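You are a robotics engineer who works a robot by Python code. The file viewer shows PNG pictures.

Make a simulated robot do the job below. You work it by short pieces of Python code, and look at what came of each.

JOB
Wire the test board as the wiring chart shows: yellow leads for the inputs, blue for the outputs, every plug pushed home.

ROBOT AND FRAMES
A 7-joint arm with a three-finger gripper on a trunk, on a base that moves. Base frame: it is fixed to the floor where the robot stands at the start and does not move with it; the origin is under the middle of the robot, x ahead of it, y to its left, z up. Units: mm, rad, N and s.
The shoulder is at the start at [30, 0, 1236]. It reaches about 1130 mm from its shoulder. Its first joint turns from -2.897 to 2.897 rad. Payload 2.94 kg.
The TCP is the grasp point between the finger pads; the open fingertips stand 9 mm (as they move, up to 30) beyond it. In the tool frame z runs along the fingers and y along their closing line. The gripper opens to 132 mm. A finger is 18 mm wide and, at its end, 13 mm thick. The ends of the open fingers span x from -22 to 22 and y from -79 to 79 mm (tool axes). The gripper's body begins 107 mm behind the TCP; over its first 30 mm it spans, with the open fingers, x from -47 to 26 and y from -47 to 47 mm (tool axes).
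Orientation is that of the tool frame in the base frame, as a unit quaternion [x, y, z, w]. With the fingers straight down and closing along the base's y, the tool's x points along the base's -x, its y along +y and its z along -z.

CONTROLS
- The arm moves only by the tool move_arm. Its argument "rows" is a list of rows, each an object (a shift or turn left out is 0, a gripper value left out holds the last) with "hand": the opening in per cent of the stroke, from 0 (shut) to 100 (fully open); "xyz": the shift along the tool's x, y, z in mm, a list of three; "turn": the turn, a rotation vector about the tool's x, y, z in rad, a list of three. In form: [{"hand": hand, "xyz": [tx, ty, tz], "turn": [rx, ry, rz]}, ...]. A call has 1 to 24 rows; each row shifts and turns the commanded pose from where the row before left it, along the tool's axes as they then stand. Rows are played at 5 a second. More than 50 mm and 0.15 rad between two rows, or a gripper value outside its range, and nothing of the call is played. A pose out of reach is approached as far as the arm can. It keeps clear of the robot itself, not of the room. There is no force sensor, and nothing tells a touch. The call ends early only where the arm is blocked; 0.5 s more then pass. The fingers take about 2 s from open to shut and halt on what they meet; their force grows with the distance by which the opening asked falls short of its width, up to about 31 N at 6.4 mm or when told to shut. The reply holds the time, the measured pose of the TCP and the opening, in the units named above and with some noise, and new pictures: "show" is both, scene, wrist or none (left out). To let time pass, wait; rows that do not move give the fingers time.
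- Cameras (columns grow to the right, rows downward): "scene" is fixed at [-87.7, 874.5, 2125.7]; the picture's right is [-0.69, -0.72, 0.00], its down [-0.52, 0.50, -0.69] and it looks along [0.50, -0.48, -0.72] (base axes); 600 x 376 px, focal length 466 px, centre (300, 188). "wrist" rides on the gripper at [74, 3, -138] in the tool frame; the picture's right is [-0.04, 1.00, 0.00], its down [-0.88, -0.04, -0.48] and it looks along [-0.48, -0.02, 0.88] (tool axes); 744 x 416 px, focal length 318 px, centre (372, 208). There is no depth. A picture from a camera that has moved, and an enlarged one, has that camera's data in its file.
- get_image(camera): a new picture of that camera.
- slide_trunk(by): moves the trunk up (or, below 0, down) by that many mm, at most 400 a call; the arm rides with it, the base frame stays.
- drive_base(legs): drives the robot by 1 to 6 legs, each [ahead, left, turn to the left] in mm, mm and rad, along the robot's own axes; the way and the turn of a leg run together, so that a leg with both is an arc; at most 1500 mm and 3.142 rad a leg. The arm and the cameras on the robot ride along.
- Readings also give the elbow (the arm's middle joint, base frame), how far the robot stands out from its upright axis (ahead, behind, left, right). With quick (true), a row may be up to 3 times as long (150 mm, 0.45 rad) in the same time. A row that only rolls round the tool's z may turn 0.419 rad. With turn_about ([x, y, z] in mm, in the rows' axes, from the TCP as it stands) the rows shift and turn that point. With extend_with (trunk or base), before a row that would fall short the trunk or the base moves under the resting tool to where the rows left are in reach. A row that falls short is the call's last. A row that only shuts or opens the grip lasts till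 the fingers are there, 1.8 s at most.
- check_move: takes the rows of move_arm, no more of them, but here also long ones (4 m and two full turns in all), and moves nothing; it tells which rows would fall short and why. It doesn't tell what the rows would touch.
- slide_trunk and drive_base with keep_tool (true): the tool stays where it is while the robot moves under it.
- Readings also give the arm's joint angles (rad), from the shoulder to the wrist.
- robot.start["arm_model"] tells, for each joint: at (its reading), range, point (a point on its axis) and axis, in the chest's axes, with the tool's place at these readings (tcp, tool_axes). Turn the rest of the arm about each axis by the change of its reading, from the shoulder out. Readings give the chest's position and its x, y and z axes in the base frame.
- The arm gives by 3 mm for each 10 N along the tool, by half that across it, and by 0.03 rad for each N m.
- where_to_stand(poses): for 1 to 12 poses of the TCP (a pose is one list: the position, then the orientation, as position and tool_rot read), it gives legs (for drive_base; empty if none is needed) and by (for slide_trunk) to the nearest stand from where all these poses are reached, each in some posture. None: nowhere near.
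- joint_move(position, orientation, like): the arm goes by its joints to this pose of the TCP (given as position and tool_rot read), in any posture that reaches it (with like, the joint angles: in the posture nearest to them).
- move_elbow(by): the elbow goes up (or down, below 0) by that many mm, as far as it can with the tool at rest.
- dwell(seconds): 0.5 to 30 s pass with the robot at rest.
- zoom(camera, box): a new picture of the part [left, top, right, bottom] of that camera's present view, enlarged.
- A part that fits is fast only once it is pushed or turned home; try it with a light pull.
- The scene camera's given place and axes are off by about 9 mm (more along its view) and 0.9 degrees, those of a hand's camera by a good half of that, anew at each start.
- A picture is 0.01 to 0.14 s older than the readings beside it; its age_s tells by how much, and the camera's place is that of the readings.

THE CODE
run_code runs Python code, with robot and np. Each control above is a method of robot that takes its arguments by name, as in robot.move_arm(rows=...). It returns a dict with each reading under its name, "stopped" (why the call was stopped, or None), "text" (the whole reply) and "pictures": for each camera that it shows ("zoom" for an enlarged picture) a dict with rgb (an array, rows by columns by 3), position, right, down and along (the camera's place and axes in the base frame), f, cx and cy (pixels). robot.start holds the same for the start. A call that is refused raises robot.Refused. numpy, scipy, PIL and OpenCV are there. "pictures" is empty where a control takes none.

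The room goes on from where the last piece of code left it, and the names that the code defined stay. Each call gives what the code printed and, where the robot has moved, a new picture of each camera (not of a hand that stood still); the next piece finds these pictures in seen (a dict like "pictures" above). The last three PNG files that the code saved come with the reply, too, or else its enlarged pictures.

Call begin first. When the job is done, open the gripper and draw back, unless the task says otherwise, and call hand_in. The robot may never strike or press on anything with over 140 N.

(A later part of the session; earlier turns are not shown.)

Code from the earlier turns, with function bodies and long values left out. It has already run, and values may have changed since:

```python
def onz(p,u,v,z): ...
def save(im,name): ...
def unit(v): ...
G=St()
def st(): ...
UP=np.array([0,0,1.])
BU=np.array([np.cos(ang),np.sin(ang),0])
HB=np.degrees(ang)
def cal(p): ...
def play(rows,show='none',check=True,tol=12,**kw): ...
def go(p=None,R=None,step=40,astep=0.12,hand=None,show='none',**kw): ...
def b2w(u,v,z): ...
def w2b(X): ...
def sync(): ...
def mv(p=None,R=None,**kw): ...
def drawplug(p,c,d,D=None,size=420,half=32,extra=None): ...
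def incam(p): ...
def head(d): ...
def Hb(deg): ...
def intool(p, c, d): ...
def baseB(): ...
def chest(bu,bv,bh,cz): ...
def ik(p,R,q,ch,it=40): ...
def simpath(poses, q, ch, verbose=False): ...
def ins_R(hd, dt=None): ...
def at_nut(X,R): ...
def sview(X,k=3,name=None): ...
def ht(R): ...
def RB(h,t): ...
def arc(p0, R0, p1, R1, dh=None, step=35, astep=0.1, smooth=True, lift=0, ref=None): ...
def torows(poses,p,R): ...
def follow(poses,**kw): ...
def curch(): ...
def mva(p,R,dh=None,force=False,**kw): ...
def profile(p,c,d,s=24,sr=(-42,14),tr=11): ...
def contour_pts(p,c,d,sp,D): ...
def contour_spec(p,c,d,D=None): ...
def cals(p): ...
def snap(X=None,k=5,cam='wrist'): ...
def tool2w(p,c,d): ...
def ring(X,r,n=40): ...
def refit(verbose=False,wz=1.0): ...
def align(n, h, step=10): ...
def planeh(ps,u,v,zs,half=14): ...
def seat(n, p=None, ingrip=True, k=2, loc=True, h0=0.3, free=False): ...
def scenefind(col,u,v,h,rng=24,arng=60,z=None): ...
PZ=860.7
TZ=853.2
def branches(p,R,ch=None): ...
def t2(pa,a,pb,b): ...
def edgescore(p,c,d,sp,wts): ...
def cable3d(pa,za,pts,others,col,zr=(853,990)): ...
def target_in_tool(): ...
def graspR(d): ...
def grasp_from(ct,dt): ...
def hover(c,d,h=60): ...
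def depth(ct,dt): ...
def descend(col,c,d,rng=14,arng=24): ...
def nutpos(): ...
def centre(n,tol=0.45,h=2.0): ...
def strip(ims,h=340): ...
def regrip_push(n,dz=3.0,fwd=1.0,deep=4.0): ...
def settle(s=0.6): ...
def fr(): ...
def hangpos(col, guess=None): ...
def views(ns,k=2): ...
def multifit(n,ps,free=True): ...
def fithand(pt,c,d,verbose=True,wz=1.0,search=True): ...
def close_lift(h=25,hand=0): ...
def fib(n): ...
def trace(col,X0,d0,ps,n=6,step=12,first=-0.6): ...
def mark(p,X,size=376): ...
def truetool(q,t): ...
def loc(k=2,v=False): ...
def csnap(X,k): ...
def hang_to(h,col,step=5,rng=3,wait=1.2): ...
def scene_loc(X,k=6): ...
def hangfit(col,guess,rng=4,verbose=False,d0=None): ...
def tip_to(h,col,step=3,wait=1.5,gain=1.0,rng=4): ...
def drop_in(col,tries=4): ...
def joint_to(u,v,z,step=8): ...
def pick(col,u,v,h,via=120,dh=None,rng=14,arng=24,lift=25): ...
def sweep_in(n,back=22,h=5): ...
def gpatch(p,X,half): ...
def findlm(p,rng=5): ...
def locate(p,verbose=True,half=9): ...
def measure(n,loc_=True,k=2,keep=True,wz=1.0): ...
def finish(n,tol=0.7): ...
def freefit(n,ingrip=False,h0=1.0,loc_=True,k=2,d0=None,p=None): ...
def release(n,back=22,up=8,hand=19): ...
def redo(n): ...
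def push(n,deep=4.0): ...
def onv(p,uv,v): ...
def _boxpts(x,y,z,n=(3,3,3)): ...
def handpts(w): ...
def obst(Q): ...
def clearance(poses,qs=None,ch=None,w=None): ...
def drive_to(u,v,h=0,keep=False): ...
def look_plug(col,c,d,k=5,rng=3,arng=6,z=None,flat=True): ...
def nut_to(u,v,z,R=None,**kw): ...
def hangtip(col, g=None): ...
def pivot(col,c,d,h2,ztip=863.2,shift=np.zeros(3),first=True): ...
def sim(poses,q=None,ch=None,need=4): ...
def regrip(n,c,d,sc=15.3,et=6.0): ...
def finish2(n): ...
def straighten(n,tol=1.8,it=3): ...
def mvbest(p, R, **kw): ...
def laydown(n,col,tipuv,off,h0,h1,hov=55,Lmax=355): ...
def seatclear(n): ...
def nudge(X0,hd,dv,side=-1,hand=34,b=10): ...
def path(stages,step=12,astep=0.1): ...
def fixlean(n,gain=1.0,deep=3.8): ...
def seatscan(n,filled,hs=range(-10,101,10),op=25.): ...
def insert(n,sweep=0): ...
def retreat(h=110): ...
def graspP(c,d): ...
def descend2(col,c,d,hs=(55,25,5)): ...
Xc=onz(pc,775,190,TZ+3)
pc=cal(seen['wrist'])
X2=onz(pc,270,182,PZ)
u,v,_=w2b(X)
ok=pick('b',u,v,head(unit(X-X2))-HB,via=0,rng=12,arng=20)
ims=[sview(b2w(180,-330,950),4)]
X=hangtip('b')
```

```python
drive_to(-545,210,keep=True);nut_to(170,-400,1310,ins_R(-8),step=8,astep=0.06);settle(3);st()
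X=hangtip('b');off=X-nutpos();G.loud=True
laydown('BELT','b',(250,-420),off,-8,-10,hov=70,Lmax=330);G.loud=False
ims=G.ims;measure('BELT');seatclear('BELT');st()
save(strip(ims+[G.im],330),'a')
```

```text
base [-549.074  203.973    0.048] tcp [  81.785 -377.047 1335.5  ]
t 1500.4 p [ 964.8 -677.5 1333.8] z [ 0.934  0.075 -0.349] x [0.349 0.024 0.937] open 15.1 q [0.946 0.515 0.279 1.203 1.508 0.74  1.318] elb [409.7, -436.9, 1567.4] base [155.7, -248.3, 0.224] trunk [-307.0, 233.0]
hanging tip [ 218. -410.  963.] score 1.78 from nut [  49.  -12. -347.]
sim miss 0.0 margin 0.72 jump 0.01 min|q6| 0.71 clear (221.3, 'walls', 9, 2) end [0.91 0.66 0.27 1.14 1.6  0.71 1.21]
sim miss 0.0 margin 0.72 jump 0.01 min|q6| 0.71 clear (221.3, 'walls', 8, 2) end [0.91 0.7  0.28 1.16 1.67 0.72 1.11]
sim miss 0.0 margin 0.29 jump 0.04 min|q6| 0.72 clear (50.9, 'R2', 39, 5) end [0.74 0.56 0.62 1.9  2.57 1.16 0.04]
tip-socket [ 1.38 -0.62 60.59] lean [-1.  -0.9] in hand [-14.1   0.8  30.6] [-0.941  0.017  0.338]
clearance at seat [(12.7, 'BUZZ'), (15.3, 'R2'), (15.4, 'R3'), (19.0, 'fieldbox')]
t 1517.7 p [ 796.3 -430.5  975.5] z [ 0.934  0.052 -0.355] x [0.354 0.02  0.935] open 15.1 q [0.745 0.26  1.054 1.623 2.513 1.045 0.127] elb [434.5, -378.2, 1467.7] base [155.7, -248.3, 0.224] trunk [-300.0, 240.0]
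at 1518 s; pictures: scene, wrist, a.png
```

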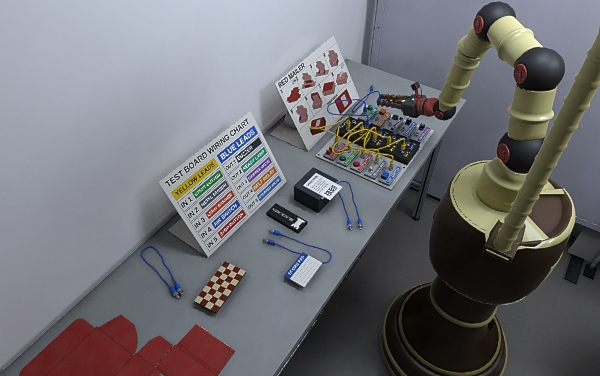

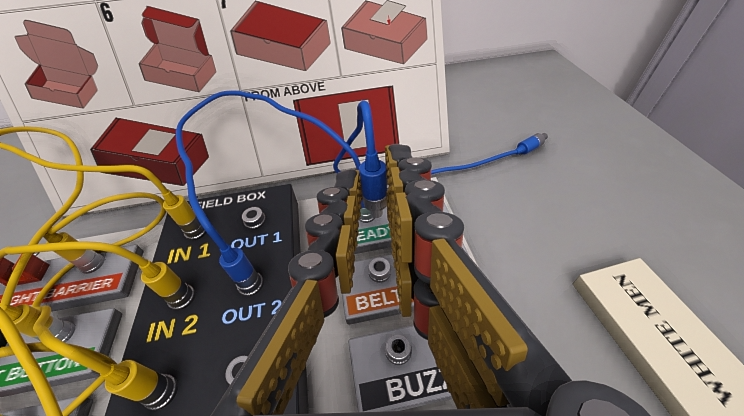

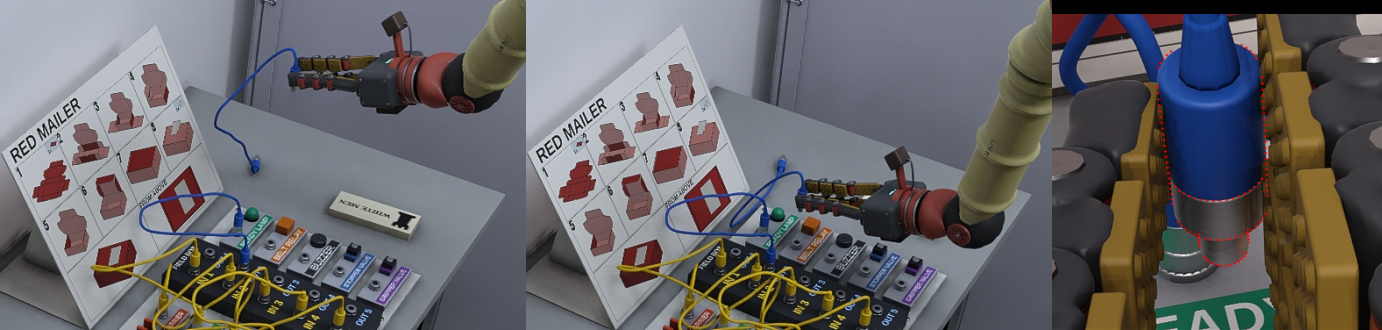

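```python
align('BELT',25);measure('BELT');seatclear('BELT');ok=insert('BELT');print(ok)
save(strip(G.ims,330),'a')
```

```text
tip-socket [-0.15 -1.17 24.16] lean [-0.2 -0.1] in hand [-14.1   0.8  30.6] [-0.941  0.018  0.338]
clearance at seat [(11.8, 'BUZZ'), (15.1, 'R2'), (15.4, 'R3'), (17.6, 'fieldbox')]
tip-socket [ 1.25 -1.14 10.69] lean [0.2 0.2] in hand [-14.1   0.8  30.6] [-0.941  0.018  0.339]
tip-socket [-1.29  1.08  2.15] lean [-0.3 -0. ] in hand [-14.1   0.8  30.6] [-0.941  0.018  0.338]
tip-socket [-0.56  0.2   2.32] lean [ 0.3 -0.1] in hand [-14.1   0.8  30.6] [-0.941  0.018  0.338]
centred True
lag [-0.288  0.075 -0.084]
tip-socket [-1.24 -0.16 -3.75] lean [-1.6  0.1] in hand [-14.3   0.8  30. ] [-0.952  0.023  0.304]
pushed, lag [ 0.912 -0.025  3.516] 15.1
BELT fit 20 gap -0.76 top leans fwd/right [3.  0.3]
pull, lag [ 1.212 -0.025 -2.184]
BELT fit 20 gap -0.83 top leans fwd/right [3.2 0.5]
BELT fit 20 gap -0.79 top leans fwd/right [3.  0.5]
BELT fit 20 gap -1.08 top leans fwd/right [2.2 0.4]
home True
BELT fit 67 gap 0.15 top leans fwd/right [-1.6 -0.2]
RESULT BELT [0.15 1.59]
True
at 1538 s; pictures: scene, wrist, a.png
```

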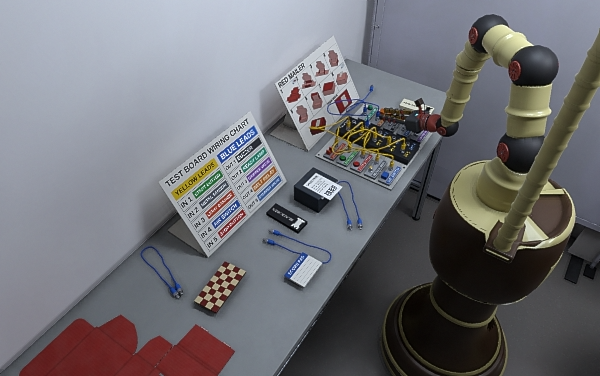

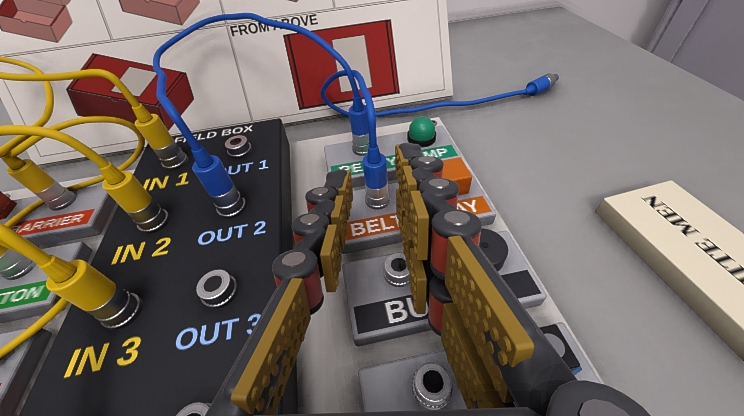

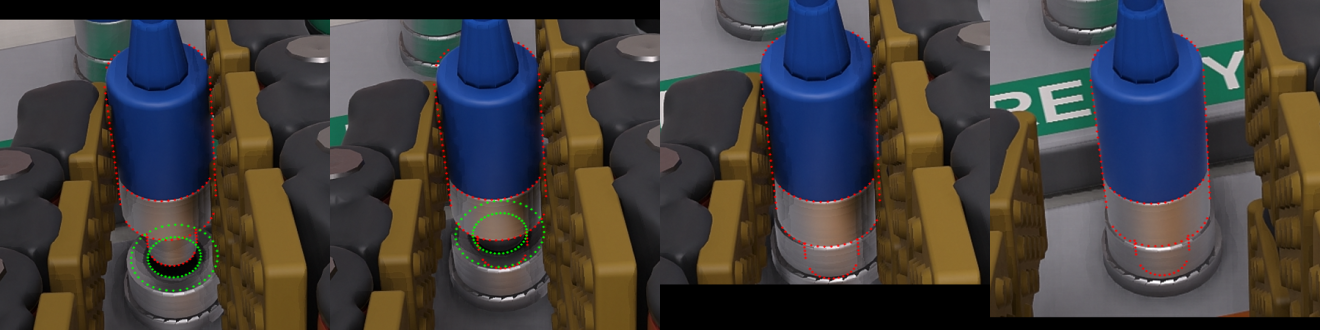

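```python
retreat(80);settle(1)
c,d=scenefind('b',225,-345,-65,rng=36,arng=50)
save(strip([G.im,sview(b2w(140,-130,900),6),snap(b2w(140,-130,910),3)['rgb']],400),'a')
```

```text
scene 0.95 [ 197.563 -337.109  861.7  ] head -67
at 1541 s; pictures: scene, wrist, a.png
```

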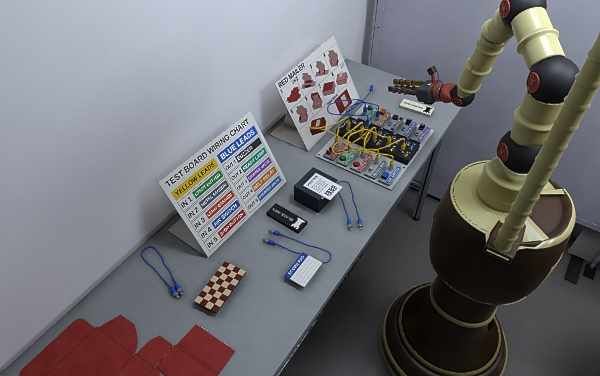

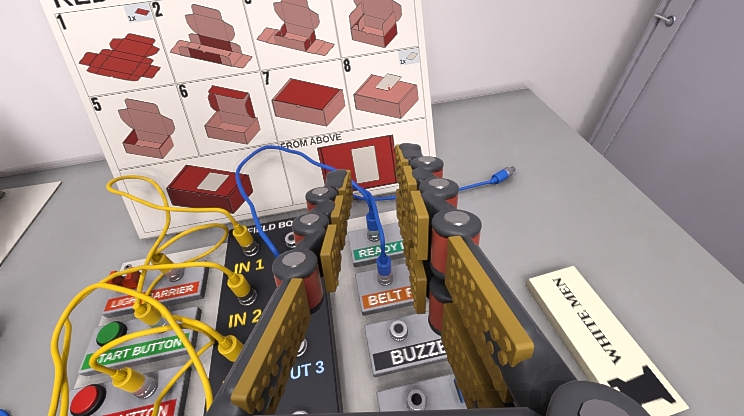

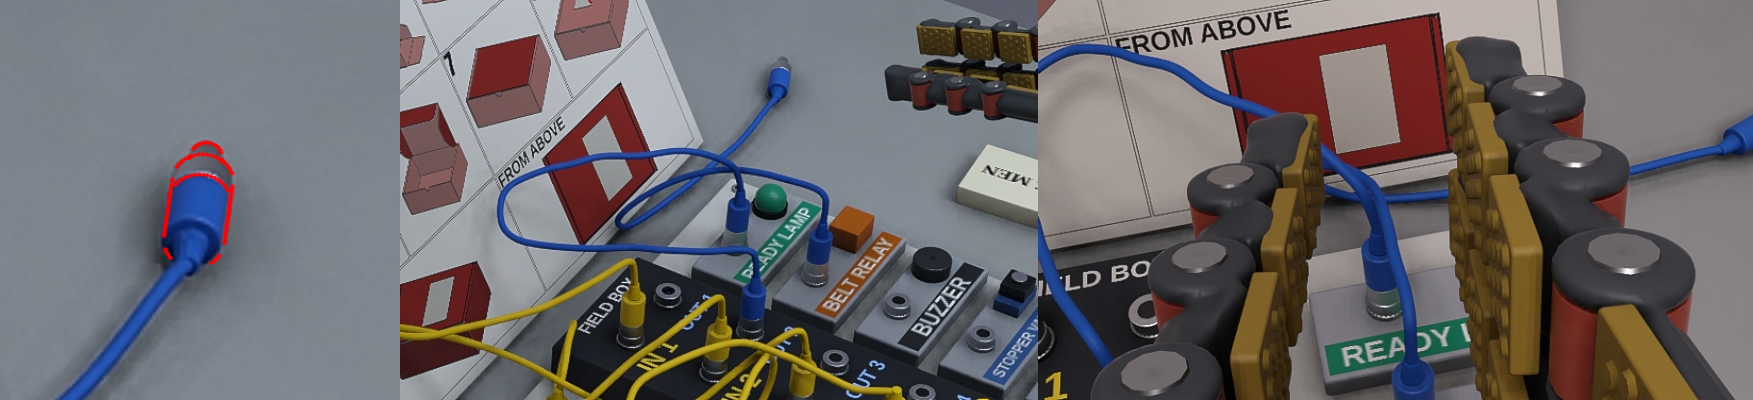

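```python
u,v,_=w2b(c);h=head(d)-HB
mva(b2w(120,-280,1080),RB(-120,-15),step=25);drive_to(-540,-20,keep=True)
ok=pick('b',u,v,h,via=80,rng=14,arng=24);print(ok)
ims=G.ims
if ok:
    nut_to(150,-420,920,RB(-80,20),step=8);nut_to(60,-490,960,RB(-90,10),step=8);settle(1);ims=[ims[-1],sview(b2w(120,-230,900),4)]
save(strip(ims,400),'a')
```

```text
base [-538.428  -14.807   -0.525] tcp [ 113.742 -279.604 1080.7  ]
score 1.19 nut [ 198.  -332.6  859.9] head -67.7 pitch -0.2
score 1.19 nut [ 197.4 -332.7  859.6] head -67.8 pitch -0.1
score 1.15 nut [ 198.2 -331.7  860.4] head -67.7 pitch -0.1
last step [-0.679 -0.971 -3.973]
meas-cmd [ 0.679 -1.329  0.373] rot [0. 0. 0.]
score 1.16 nut [ 197.5 -333.3  859.1] head -67.8 pitch -0.3
depth past axis: outer finger 10.2 thumb 5.7 third 1.2; nut ahead of centre 13.9 side 0.00
inliers [(54, 111)]
in hand [-13.277   0.875  31.075] [-0.936  0.017  0.352] moved [-0.205  0.041 -0.007]
opening 14.5 depth past axis: outer finger 10.5 thumb 5.9 third 1.3; nut ahead of centre 14.2
True
at 1573 s; pictures: scene, wrist, a.png
```

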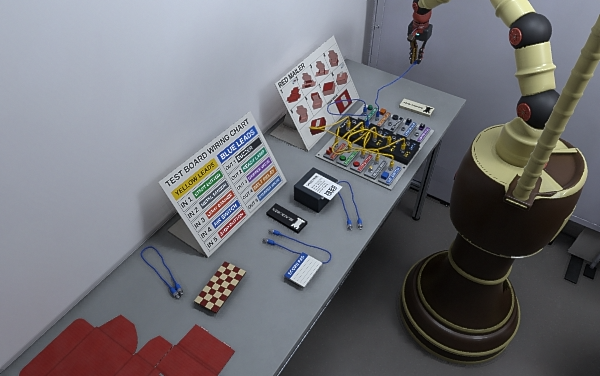

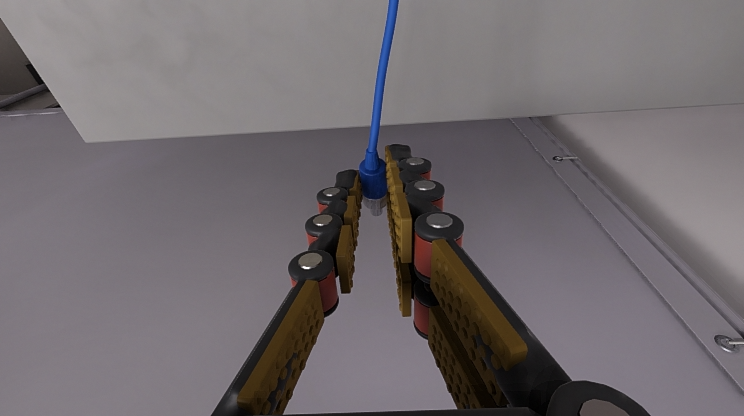

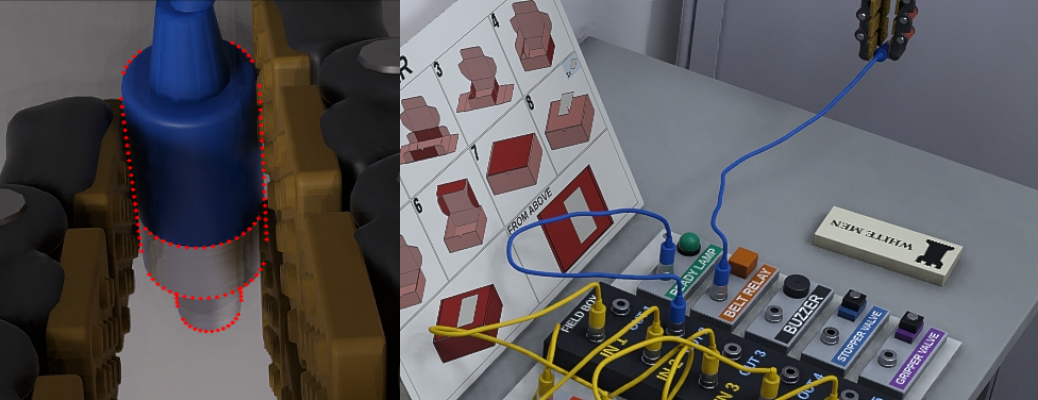

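```python
G.loud=True
nut_to(20,-380,1110,RB(-92,-5),step=12);nut_to(-40,-180,1150,RB(-100,-45),step=12);nut_to(-60,-24,1050,ins_R(80),step=12);settle(1)
ims=[sview(b2w(20,-60,950),4)]
nut_to(-60,-24,970,step=10);settle(1);measure('OUT4');seatclear('OUT4');G.loud=False
save(strip(ims+[sview(b2w(20,-60,950),4),G.im],330),'a')
```

```text
sim miss 0.0 margin 0.77 jump 0.02 min|q6| 0.79 clear (169.9, 'walls', 0, 161) end [0.62 0.39 0.35 1.34 0.08 1.1  0.94]
sim miss 0.0 margin 0.61 jump 0.03 min|q6| 1.11 clear (210.0, 'walls', 6, 195) end [0.7  0.21 0.46 1.58 0.67 1.4  0.74]
sim miss 0.0 margin 0.61 jump 0.03 min|q6| 1.38 clear (115.4, 'IN4', 19, 0) end [0.61 0.41 0.56 1.79 1.03 1.4  0.37]
sim miss 0.0 margin 0.62 jump 0.02 min|q6| 1.33 clear (54.2, 'IN4', 9, 0) end [0.61 0.59 0.54 1.75 1.05 1.33 0.26]
tip-socket [ 1.29  3.63 61.1 ] lean [-0.5 -0.5] in hand [-13.3   0.7  31. ] [-0.938  0.009  0.347]
clearance at seat [(2.2, 'fieldbox'), (18.3, 'R4'), (19.2, 'R5'), (31.4, 'OUT5')]
at 1592 s; pictures: scene, wrist, a.png
```

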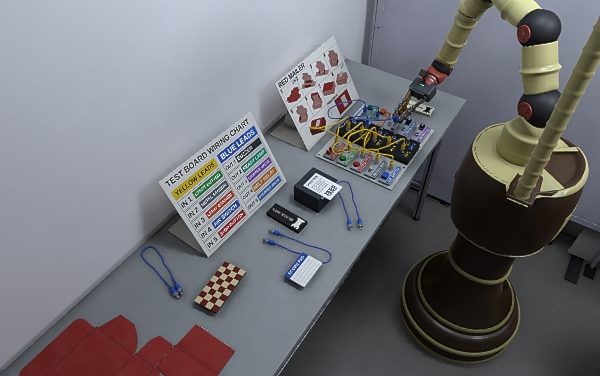

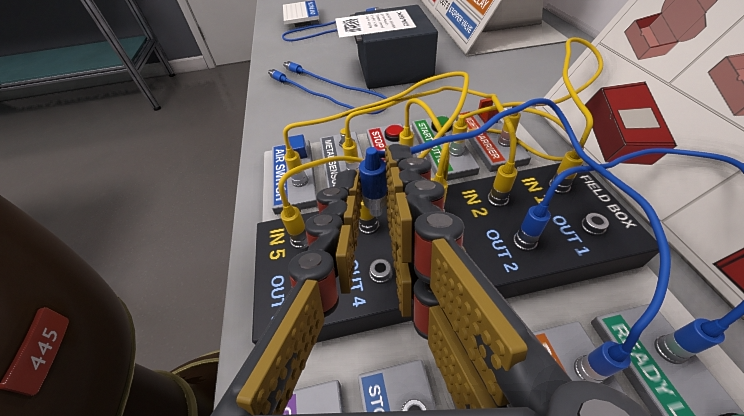

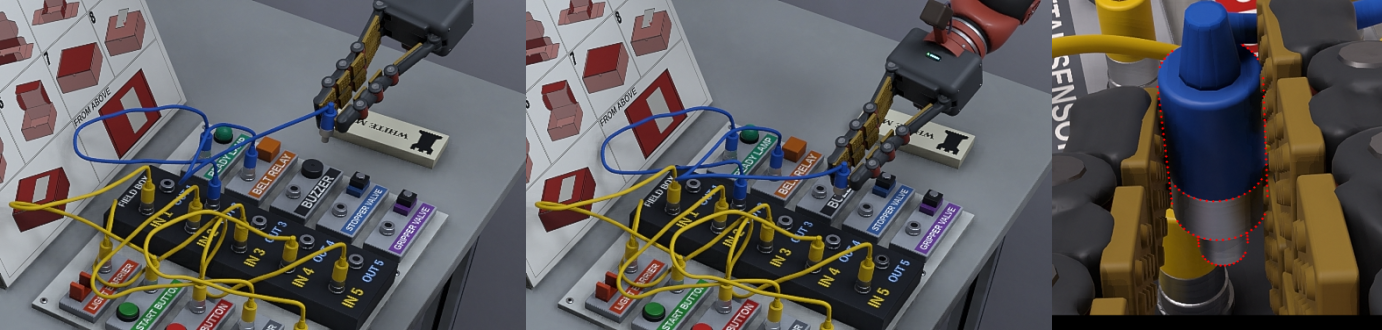

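```python
align('OUT4',25);measure('OUT4');ok=insert('OUT4');print(ok)
save(strip(G.ims,330),'a')
```

```text
tip-socket [-1.53 -1.04 26.55] lean [0.2 0.2] in hand [-13.3   0.7  31. ] [-0.938  0.008  0.347]
tip-socket [ 0.3  -0.05  8.33] lean [-0.  -0.3] in hand [-13.3   0.7  31. ] [-0.938  0.008  0.347]
tip-socket [ 0.88 -0.06  1.49] lean [-0.4  0.2] in hand [-13.3   0.7  31. ] [-0.938  0.008  0.346]
tip-socket [0.66 0.14 2.53] lean [0.3 0.1] in hand [-13.3   0.7  31. ] [-0.938  0.008  0.346]
centred True
lag [ 0.516 -0.013  3.127]
tip-socket [-0.15 -0.71 -2.61] lean [-0.1 -1.4] in hand [-13.5   0.7  30.5] [-0.948  0.004  0.317]
pushed, lag [ 0.616 -0.713  4.127] 14.5
OUT4 fit 19 gap -1.16 top leans fwd/right [ 2.  -0.1]
pull, lag [ 0.716  0.387 -1.173]
OUT4 fit 19 gap -0.88 top leans fwd/right [ 2.2 -0.3]
OUT4 fit 18 gap -0.14 top leans fwd/right [-1.7 -0.3]
home True
OUT4 fit 69 gap 0.29 top leans fwd/right [-2.4 -0.1]
RESULT OUT4 [0.29 2.44]
True
at 1611 s; pictures: scene, wrist, a.png
```

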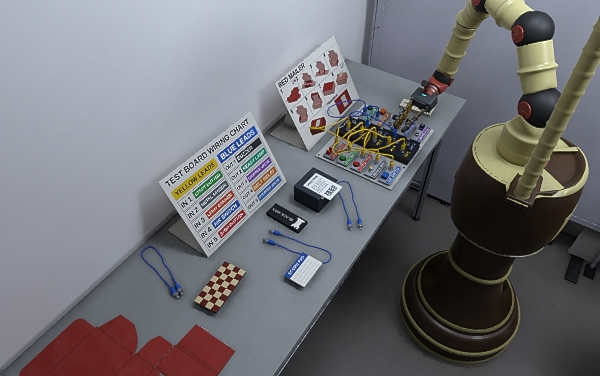

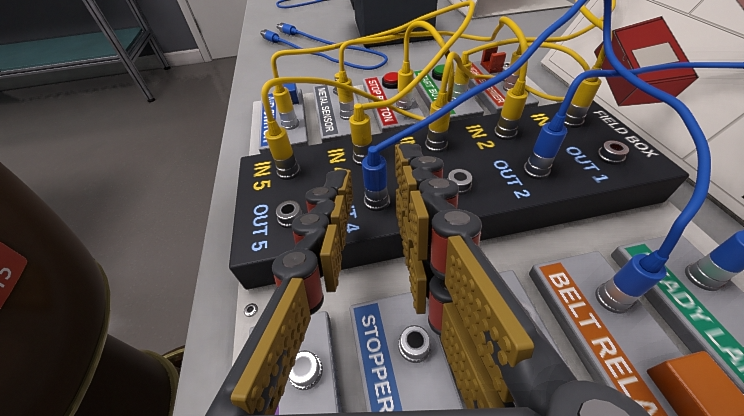

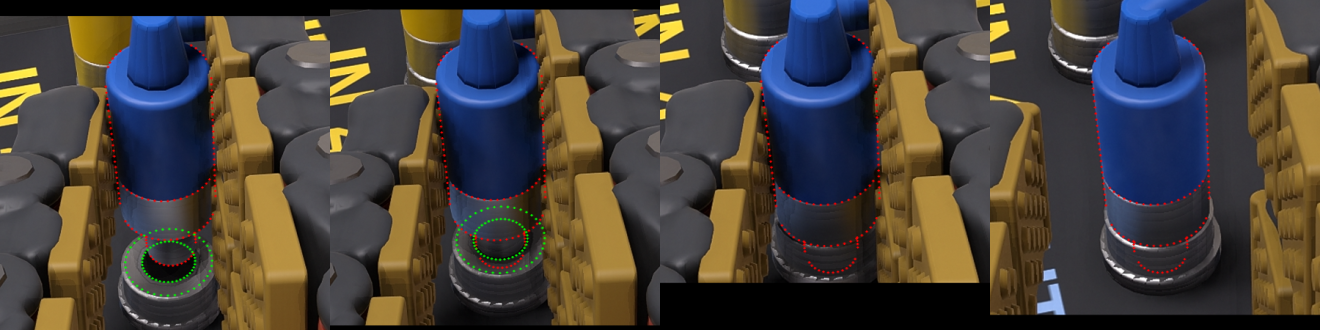

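```python
print(np.round(fixlean('OUT4',0.9),2))
_str=straighten
def straighten(n,tol=3.6,it=2): return _str(n,tol,it)
save(strip(G.ims,330),'a')
```

```text
OUT4 fit 69 gap 0.30 top leans fwd/right [-2.5 -0.1]
OUT4 fit 70 gap -0.28 top leans fwd/right [-0.9 -0.1]
depth past axis: outer finger 10.5 thumb 5.8 third 1.1; nut ahead of centre 16.6 side -0.2
lag [-0.026 -0.579  3.5  ]
OUT4 fit 67 gap 0.23 top leans fwd/right [-2.3  0.3]
[0.23 2.35]
at 1622 s; pictures: scene, wrist, a.png
```

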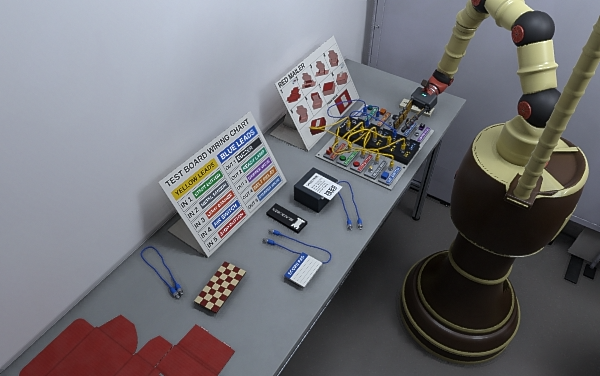

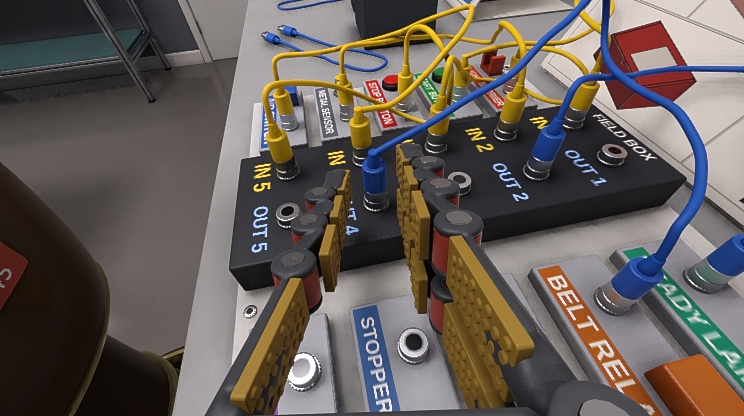

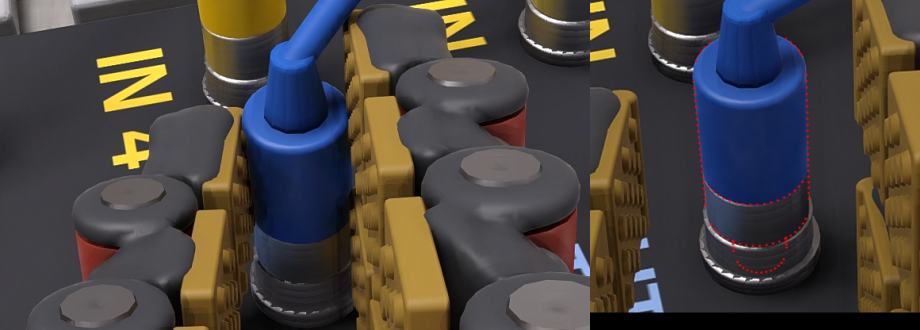

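```python
retreat(150);mva(b2w(-40,0,1200),RB(-60,0),step=25);settle()
drive_to(-640,300);st()
c1,d1=scenefind('b',-123,428,130,rng=16,arng=30);i1=G.im
c2,d2=scenefind('b',-150,407,130,rng=12,arng=30);i2=G.im
save(strip([i1,i2,sview(b2w(-60,360,PZ),6)],400),'a')
```

```text
base [-646.734  303.658   -0.123] tcp [-144.744  315.149 1197.5  ]
t 1633.6 p [ 525.3  -50.2 1197.5] z [-0.004 -0.    -1.   ] x [-0.682  0.732  0.003] open 25.1 q [-0.026 -0.061  0.393  1.827  0.     0.983  1.063] elb [167.0, -139.9, 1663.8] base [38.3, -172.5, 0.221] trunk [-306.0, 234.0]
scene 1.02 [-127.523  435.179  861.7  ] head 130
scene 0.98 [-153.461  413.363  861.7  ] head 124
at 1634 s; pictures: scene, wrist, a.png
```

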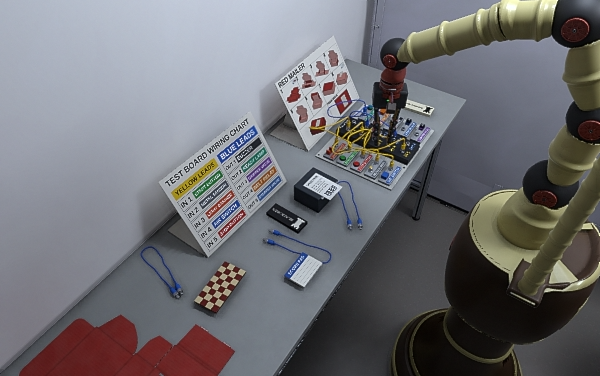

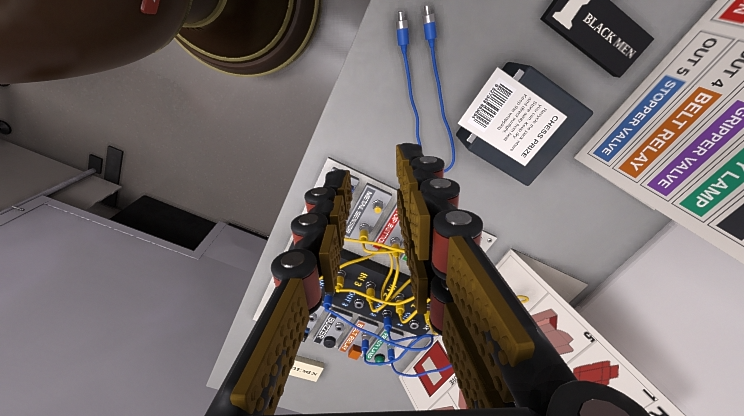

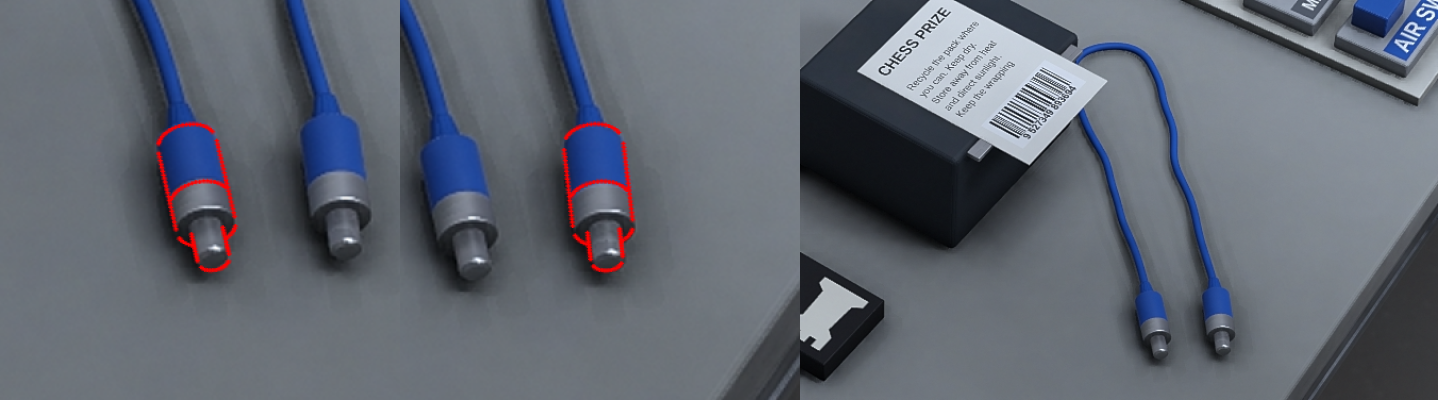

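```python
u,v,_=w2b(c1);G.loud=True
ok=pick('b',u,v,130,via=120,dh=190,rng=12,arng=20);print(ok);G.loud=False
save(strip(G.ims,330),'a')
```

```text
sim miss 0.0 margin 0.75 jump 0.18 min|q6| 0.74 clear (119.6, 'prize', 29, 9) end [-0.12  0.39  0.44  1.52  0.22  1.15 -2.24]
sim miss 0.0 margin 0.70 jump 0.05 min|q6| 0.95 clear (45.6, 'prize', 4, 29) end [-0.12  0.57  0.44  1.53  0.25  0.95 -2.3 ]
score 1.19 nut [-125.8  433.1  858.7] head 130.1 pitch -0.6
score 1.18 nut [-124.8  433.1  860.5] head 129.8 pitch -0.3
score 1.16 nut [-124.9  433.2  859.9] head 129.9 pitch -0.5
last step [ 0.279  0.274 -3.402]
meas-cmd [-1.379 -1.974  1.102] rot [0. 0. 0.]
score 1.15 nut [-125.4  434.8  859.7] head 130.0 pitch -0.4
depth past axis: outer finger 9.2 thumb 4.6 third 0.1; nut ahead of centre 14.4 side -1.30
inliers [(52, 111)]
in hand [-13.656   0.351  32.446] [-0.936 -0.     0.352] moved [-0.124  0.973  0.03 ]
opening 14.9 depth past axis: outer finger 9.3 thumb 4.7 third 0.2; nut ahead of centre 14.6
True
at 1654 s; pictures: scene, wrist, a.png
```

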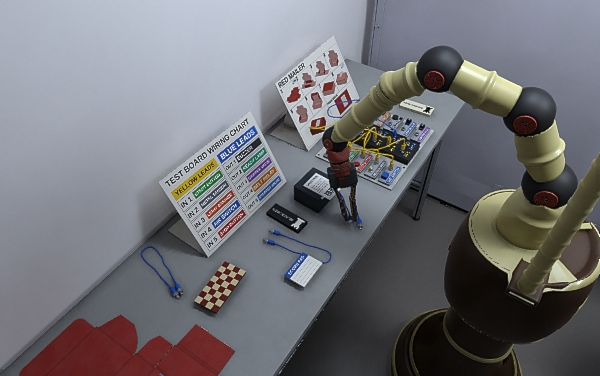

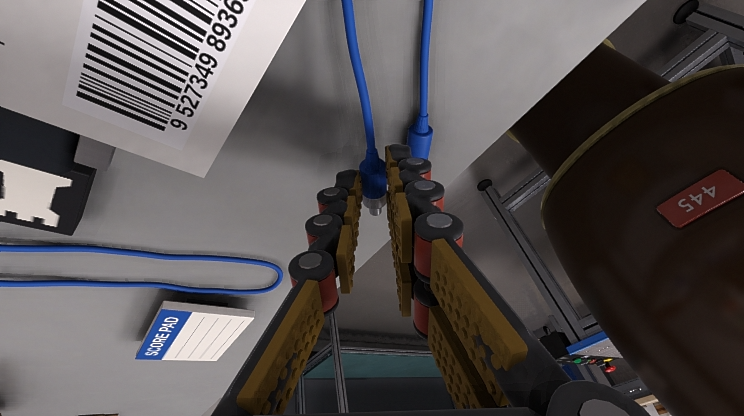

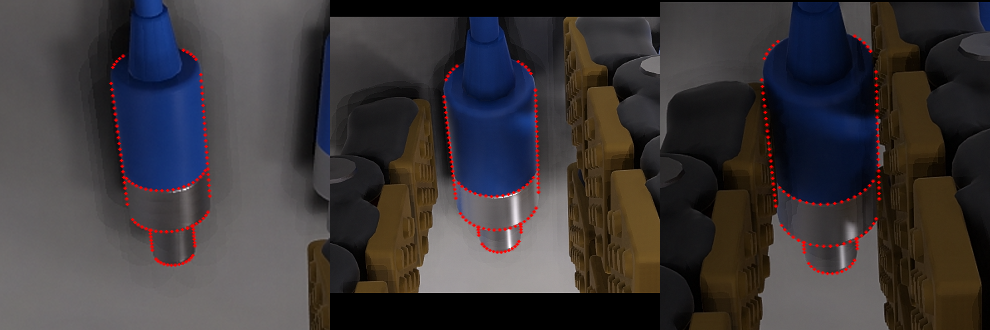

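```python
nut_to(-150,470,930,RB(110,20),step=7);nut_to(-150,470,1030,RB(100,15),step=7);settle(0.5);ims=[sview(b2w(-100,380,900),5)]
nut_to(-140,440,1170,RB(90,10),step=7);settle(0.5);ims.append(sview(b2w(-100,380,950),4))
nut_to(-130,420,1330,RB(60,5),step=7);settle(1.5);ims.append(sview(b2w(-100,380,1000),3));st()
save(strip(ims,300),'a')
```

```text
t 1677.0 p [ 514.1   38.6 1361.8] z [ 0.025  0.081 -0.996] x [-0.293 -0.952 -0.084] open 14.9 q [-0.173 -0.106  0.276  1.614  0.068  1.302 -0.895] elb [123.0, -144.5, 1681.4] base [38.6, -172.9, 0.221] trunk [-306.0, 234.0]
at 1677 s; pictures: scene, wrist, a.png
```

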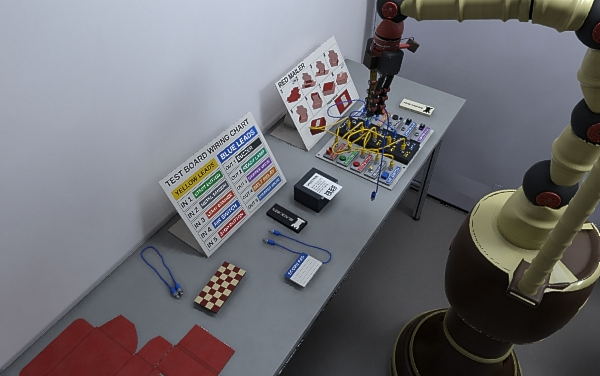

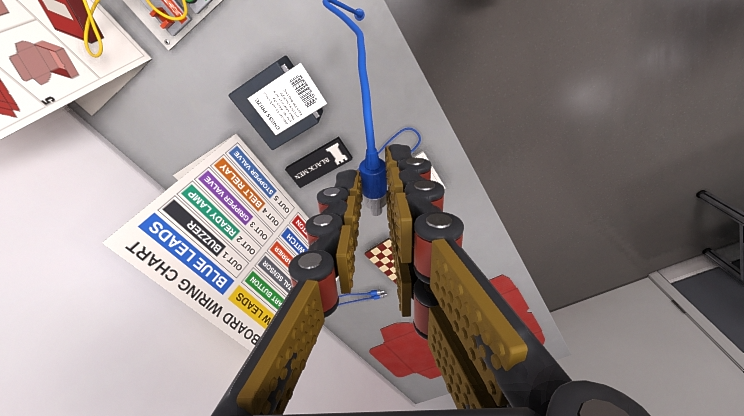

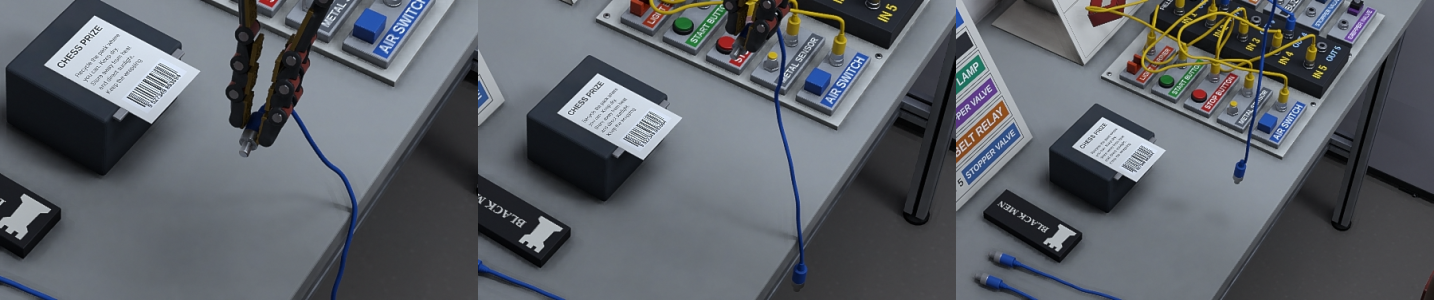

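```python
G.loud=True
nut_to(-90,380,1380,RB(-80,-10),step=12,astep=0.1);nut_to(-60,300,1440,ins_R(70),step=12,astep=0.08)
drive_to(-560,200,keep=True)
nut_to(-40,-300,1440,ins_R(30),step=14,astep=0.08);nut_to(120,-400,1320,ins_R(-8),step=10,astep=0.06);settle(4);st();G.loud=False
X=hangtip('b');off=X-nutpos()
p,c,d=refit();print(c,d)
save(strip([sview(X+UP*30,4),drawplug(incam(p),c,d,size=330,half=24)],330),'a')
```

```text
sim miss 0.0 margin 0.46 jump 0.11 min|q6| 1.32 clear (413.3, 'prize', 0, 8) end [-0.07  0.01  0.33  1.3   0.18  1.52  1.45]
sim miss 0.0 margin 0.39 jump 0.07 min|q6| 1.53 clear (449.6, 'walls', 4, 195) end [ 0.53 -0.01  0.42  1.49  1.18  1.62  1.2 ]
base [-558.642  201.12    -0.696] tcp [ -71.734  276.739 1464.   ]
sim miss 0.0 margin 0.33 jump 0.03 min|q6| 1.51 clear (169.1, 'walls', 53, 195) end [1.19 0.47 0.23 1.06 1.19 1.65 1.35]
sim miss 0.0 margin 0.36 jump 0.04 min|q6| 0.77 clear (166.3, 'walls', 0, 195) end [0.97 0.45 0.31 1.24 1.49 0.77 1.31]
t 1718.8 p [ 917.6 -690.1 1343.5] z [ 0.932  0.077 -0.355] x [0.354 0.027 0.935] open 14.9 q [0.976 0.435 0.323 1.25  1.496 0.775 1.304] elb [377.4, -437.9, 1578.8] base [146.8, -252.9, 0.211] trunk [-306.0, 234.0]
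hanging tip [ 167. -411.  976.] score 1.79 from nut [  45.  -11. -343.]
inliers [(51, 113)]
in hand [-13.919   1.215  32.175] [-0.939  0.026  0.344] moved [-0.264  0.865 -0.272]
[-13.919   1.215  32.175] [-0.939  0.026  0.344]
at 1719 s; pictures: scene, wrist, a.png
```

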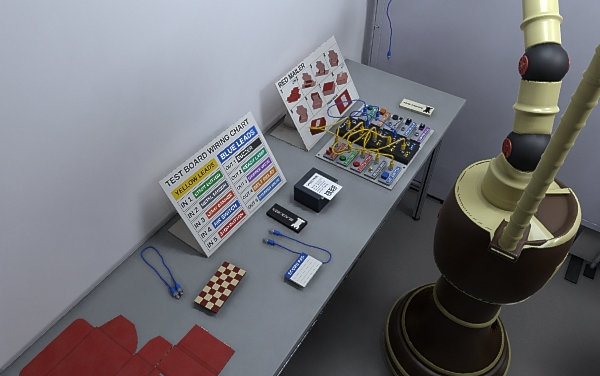

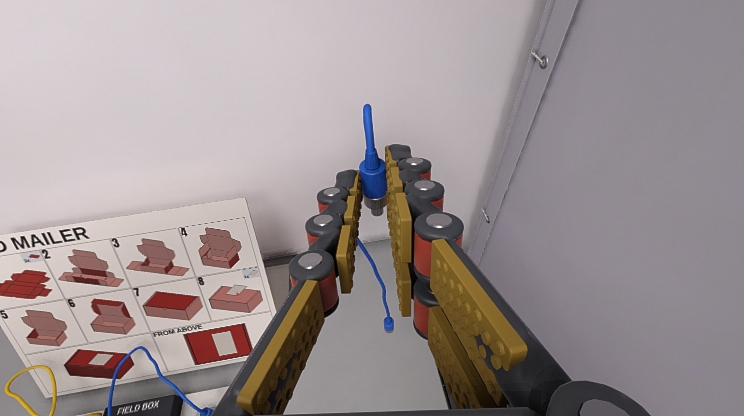

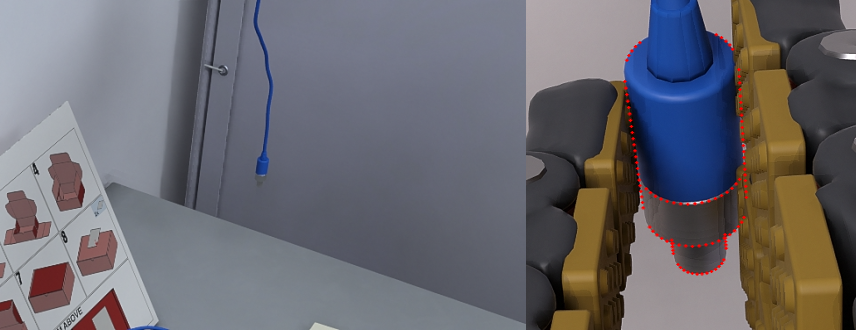

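```python
G.ct,G.dt=c,d
laydown('BUZZ','b',(205,-425),off,-8,-10,hov=70,Lmax=335)
ims=G.ims;measure('BUZZ');seatclear('BUZZ');st()
save(strip(ims+[G.im],330),'a')
```

```text
tip-socket [ 0.99  0.66 64.9 ] lean [-1.  -0.1] in hand [-13.9   1.3  32.1] [-0.941  0.033  0.336]
clearance at seat [(12.6, 'STOPPER'), (15.8, 'R4'), (17.1, 'fieldbox'), (17.7, 'R3')]
t 1737.1 p [ 735.7 -440.2  979.4] z [ 0.935  0.043 -0.351] x [ 0.352 -0.015  0.936] open 14.9 q [0.808 0.199 1.105 1.698 2.464 1.105 0.124] elb [397.1, -397.1, 1479.4] base [146.8, -252.9, 0.211] trunk [-306.0, 234.0]
at 1737 s; pictures: scene, wrist, a.png
```

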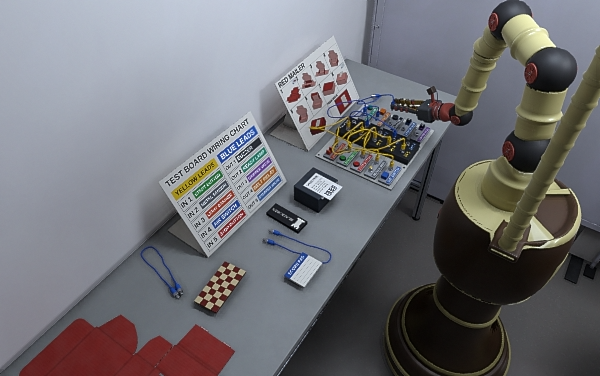

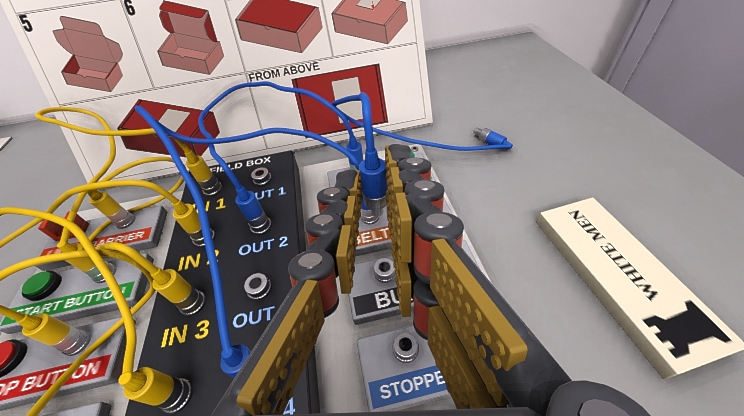

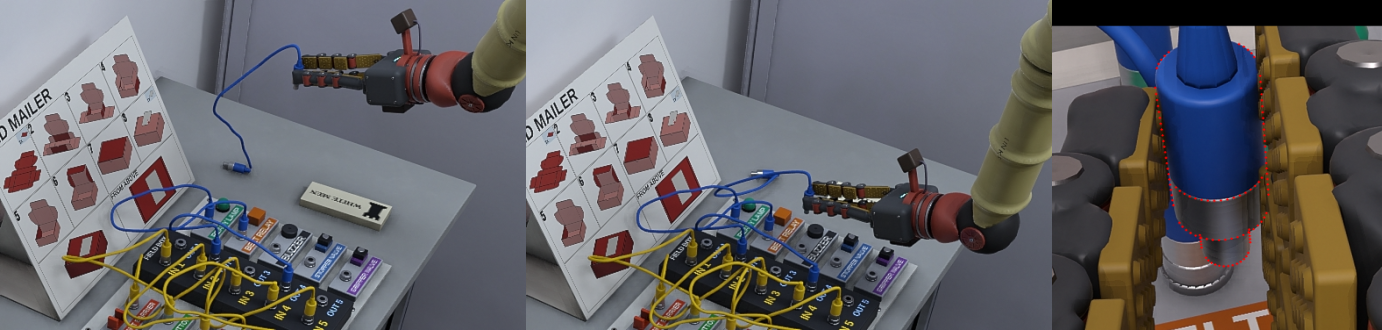

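```python
align('BUZZ',25);measure('BUZZ');seatclear('BUZZ');ok=insert('BUZZ');print(ok)
save(strip(G.ims,330),'a')
```

```text
tip-socket [ 0.31 -0.88 23.25] lean [-0.2 -0.3] in hand [-13.8   1.3  32. ] [-0.944  0.036  0.328]
clearance at seat [(11.3, 'STOPPER'), (14.5, 'fieldbox'), (16.0, 'R4'), (17.7, 'R3')]
tip-socket [ 0.31  1.17 10.66] lean [0.1 0.1] in hand [-13.8   1.3  32. ] [-0.944  0.036  0.328]
tip-socket [-0.07  0.49  1.14] lean [ 0.1 -0. ] in hand [-13.8   1.3  32. ] [-0.944  0.038  0.327]
centred True
lag [0.821 1.064 3.838]
tip-socket [-1.32 -0.17 -1.92] lean [-3.3 -0.6] in hand [-14.2   1.7  30.9] [-0.96   0.059  0.273]
pushed, lag [0.021 1.064 4.538] 14.9
BUZZ fit 20 gap -0.27 top leans fwd/right [ 4.4 -0. ]
pull, lag [-0.079  0.964 -0.962]
BUZZ fit 20 gap -0.31 top leans fwd/right [ 4.2 -0.2]
BUZZ fit 20 gap -0.30 top leans fwd/right [ 4.2 -0.1]
home True
BUZZ fit 72 gap -0.14 top leans fwd/right [3.8 0.1]
RESULT BUZZ [-0.14  3.85]
BUZZ fit 73 gap -0.13 top leans fwd/right [3.8 0.1]
BUZZ fit 71 gap -0.24 top leans fwd/right [4.1 0. ]
depth past axis: outer finger 7.9 thumb 4.5 third 1.0; nut ahead of centre 16.4 side -0.5
lag [1.349 0.06  3.5  ]
BUZZ fit 71 gap 0.09 top leans fwd/right [2.  1.6]
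FIX [0.09 2.56]
True
at 1766 s; pictures: scene, wrist, a.png
```

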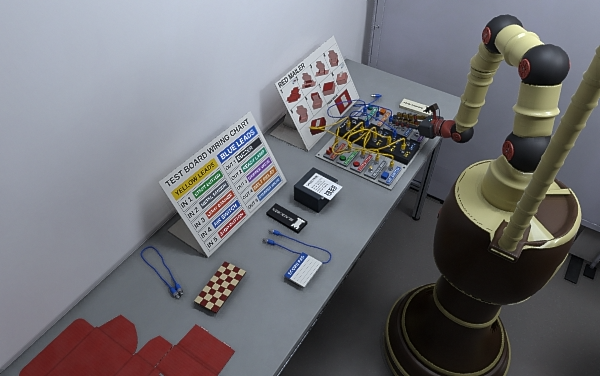

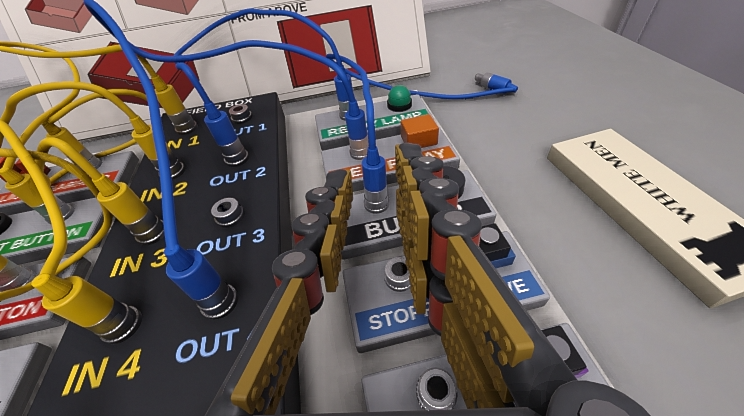

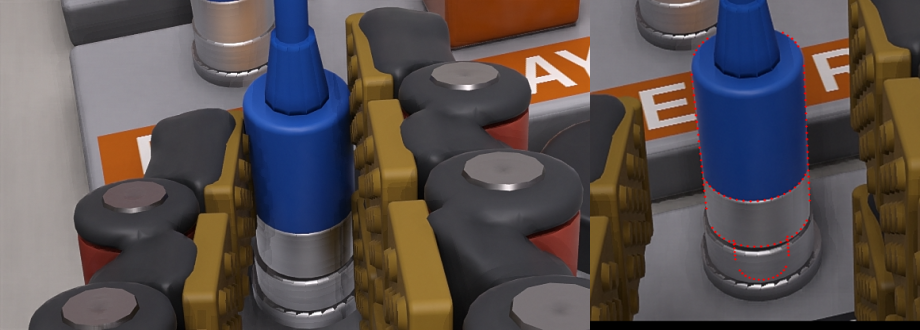

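```python
print(np.round(fixlean('BUZZ',1.0,4.5),2))
save(strip(G.ims,450),'a')
```

```text
BUZZ fit 71 gap 0.12 top leans fwd/right [1.9 1.6]
BUZZ fit 68 gap -0.07 top leans fwd/right [2.4 1.7]
depth past axis: outer finger 8.8 thumb 5.0 third 1.3; nut ahead of centre 15.2 side 0.1
lag [ 0.715 -1.007  4.   ]
BUZZ fit 69 gap -0.15 top leans fwd/right [0.7 0.8]
[-0.15  1.06]
at 1777 s; pictures: scene, wrist, a.png
```

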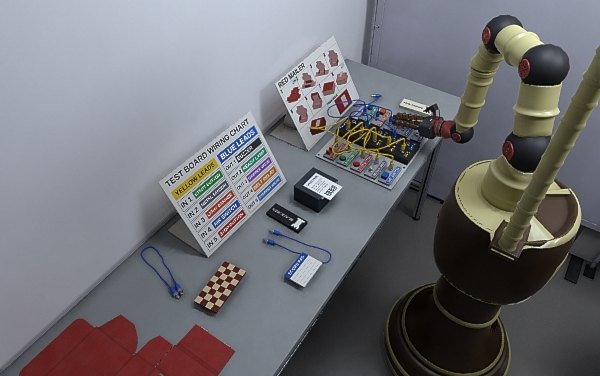

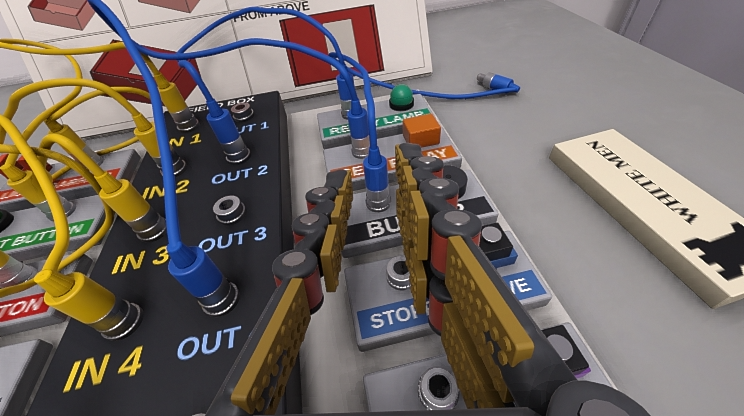

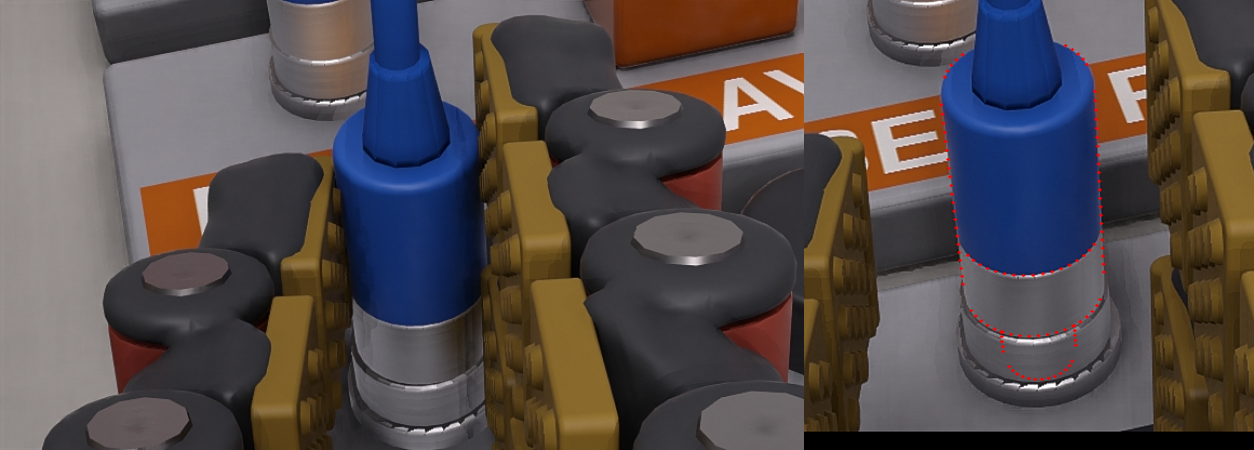

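```python
retreat(110);settle(1)
c,d=scenefind('b',180,-280,35,rng=36,arng=70);i1=G.im;i2=sview(b2w(130,-170,890),6)
mva(b2w(100,-280,1090),RB(-110,-15),step=25);drive_to(-540,-100,keep=True)
mva(b2w(150,-290,1010),RB(30,15),step=25);settle();st()
save(strip([i1,i2,snap(c,2.5)['rgb']],400),'a')
```

```text
scene 0.92 [ 160.738 -278.578  861.7  ] head 31
base [-540.408 -100.802   -0.811] tcp [  98.93 -283.42 1088.7 ]
t 1800.7 p [ 946.1 -575.4 1009.9] z [ 0.187  0.175 -0.967] x [-0.711 -0.655 -0.256] open 24.4 q [ 0.346  0.471  0.494  1.384  0.34   0.646 -1.138] elb [569.0, -580.6, 1534.4] base [231.5, -543.3, 0.209] trunk [-306.0, 234.0]
at 1801 s; pictures: scene, wrist, a.png
```

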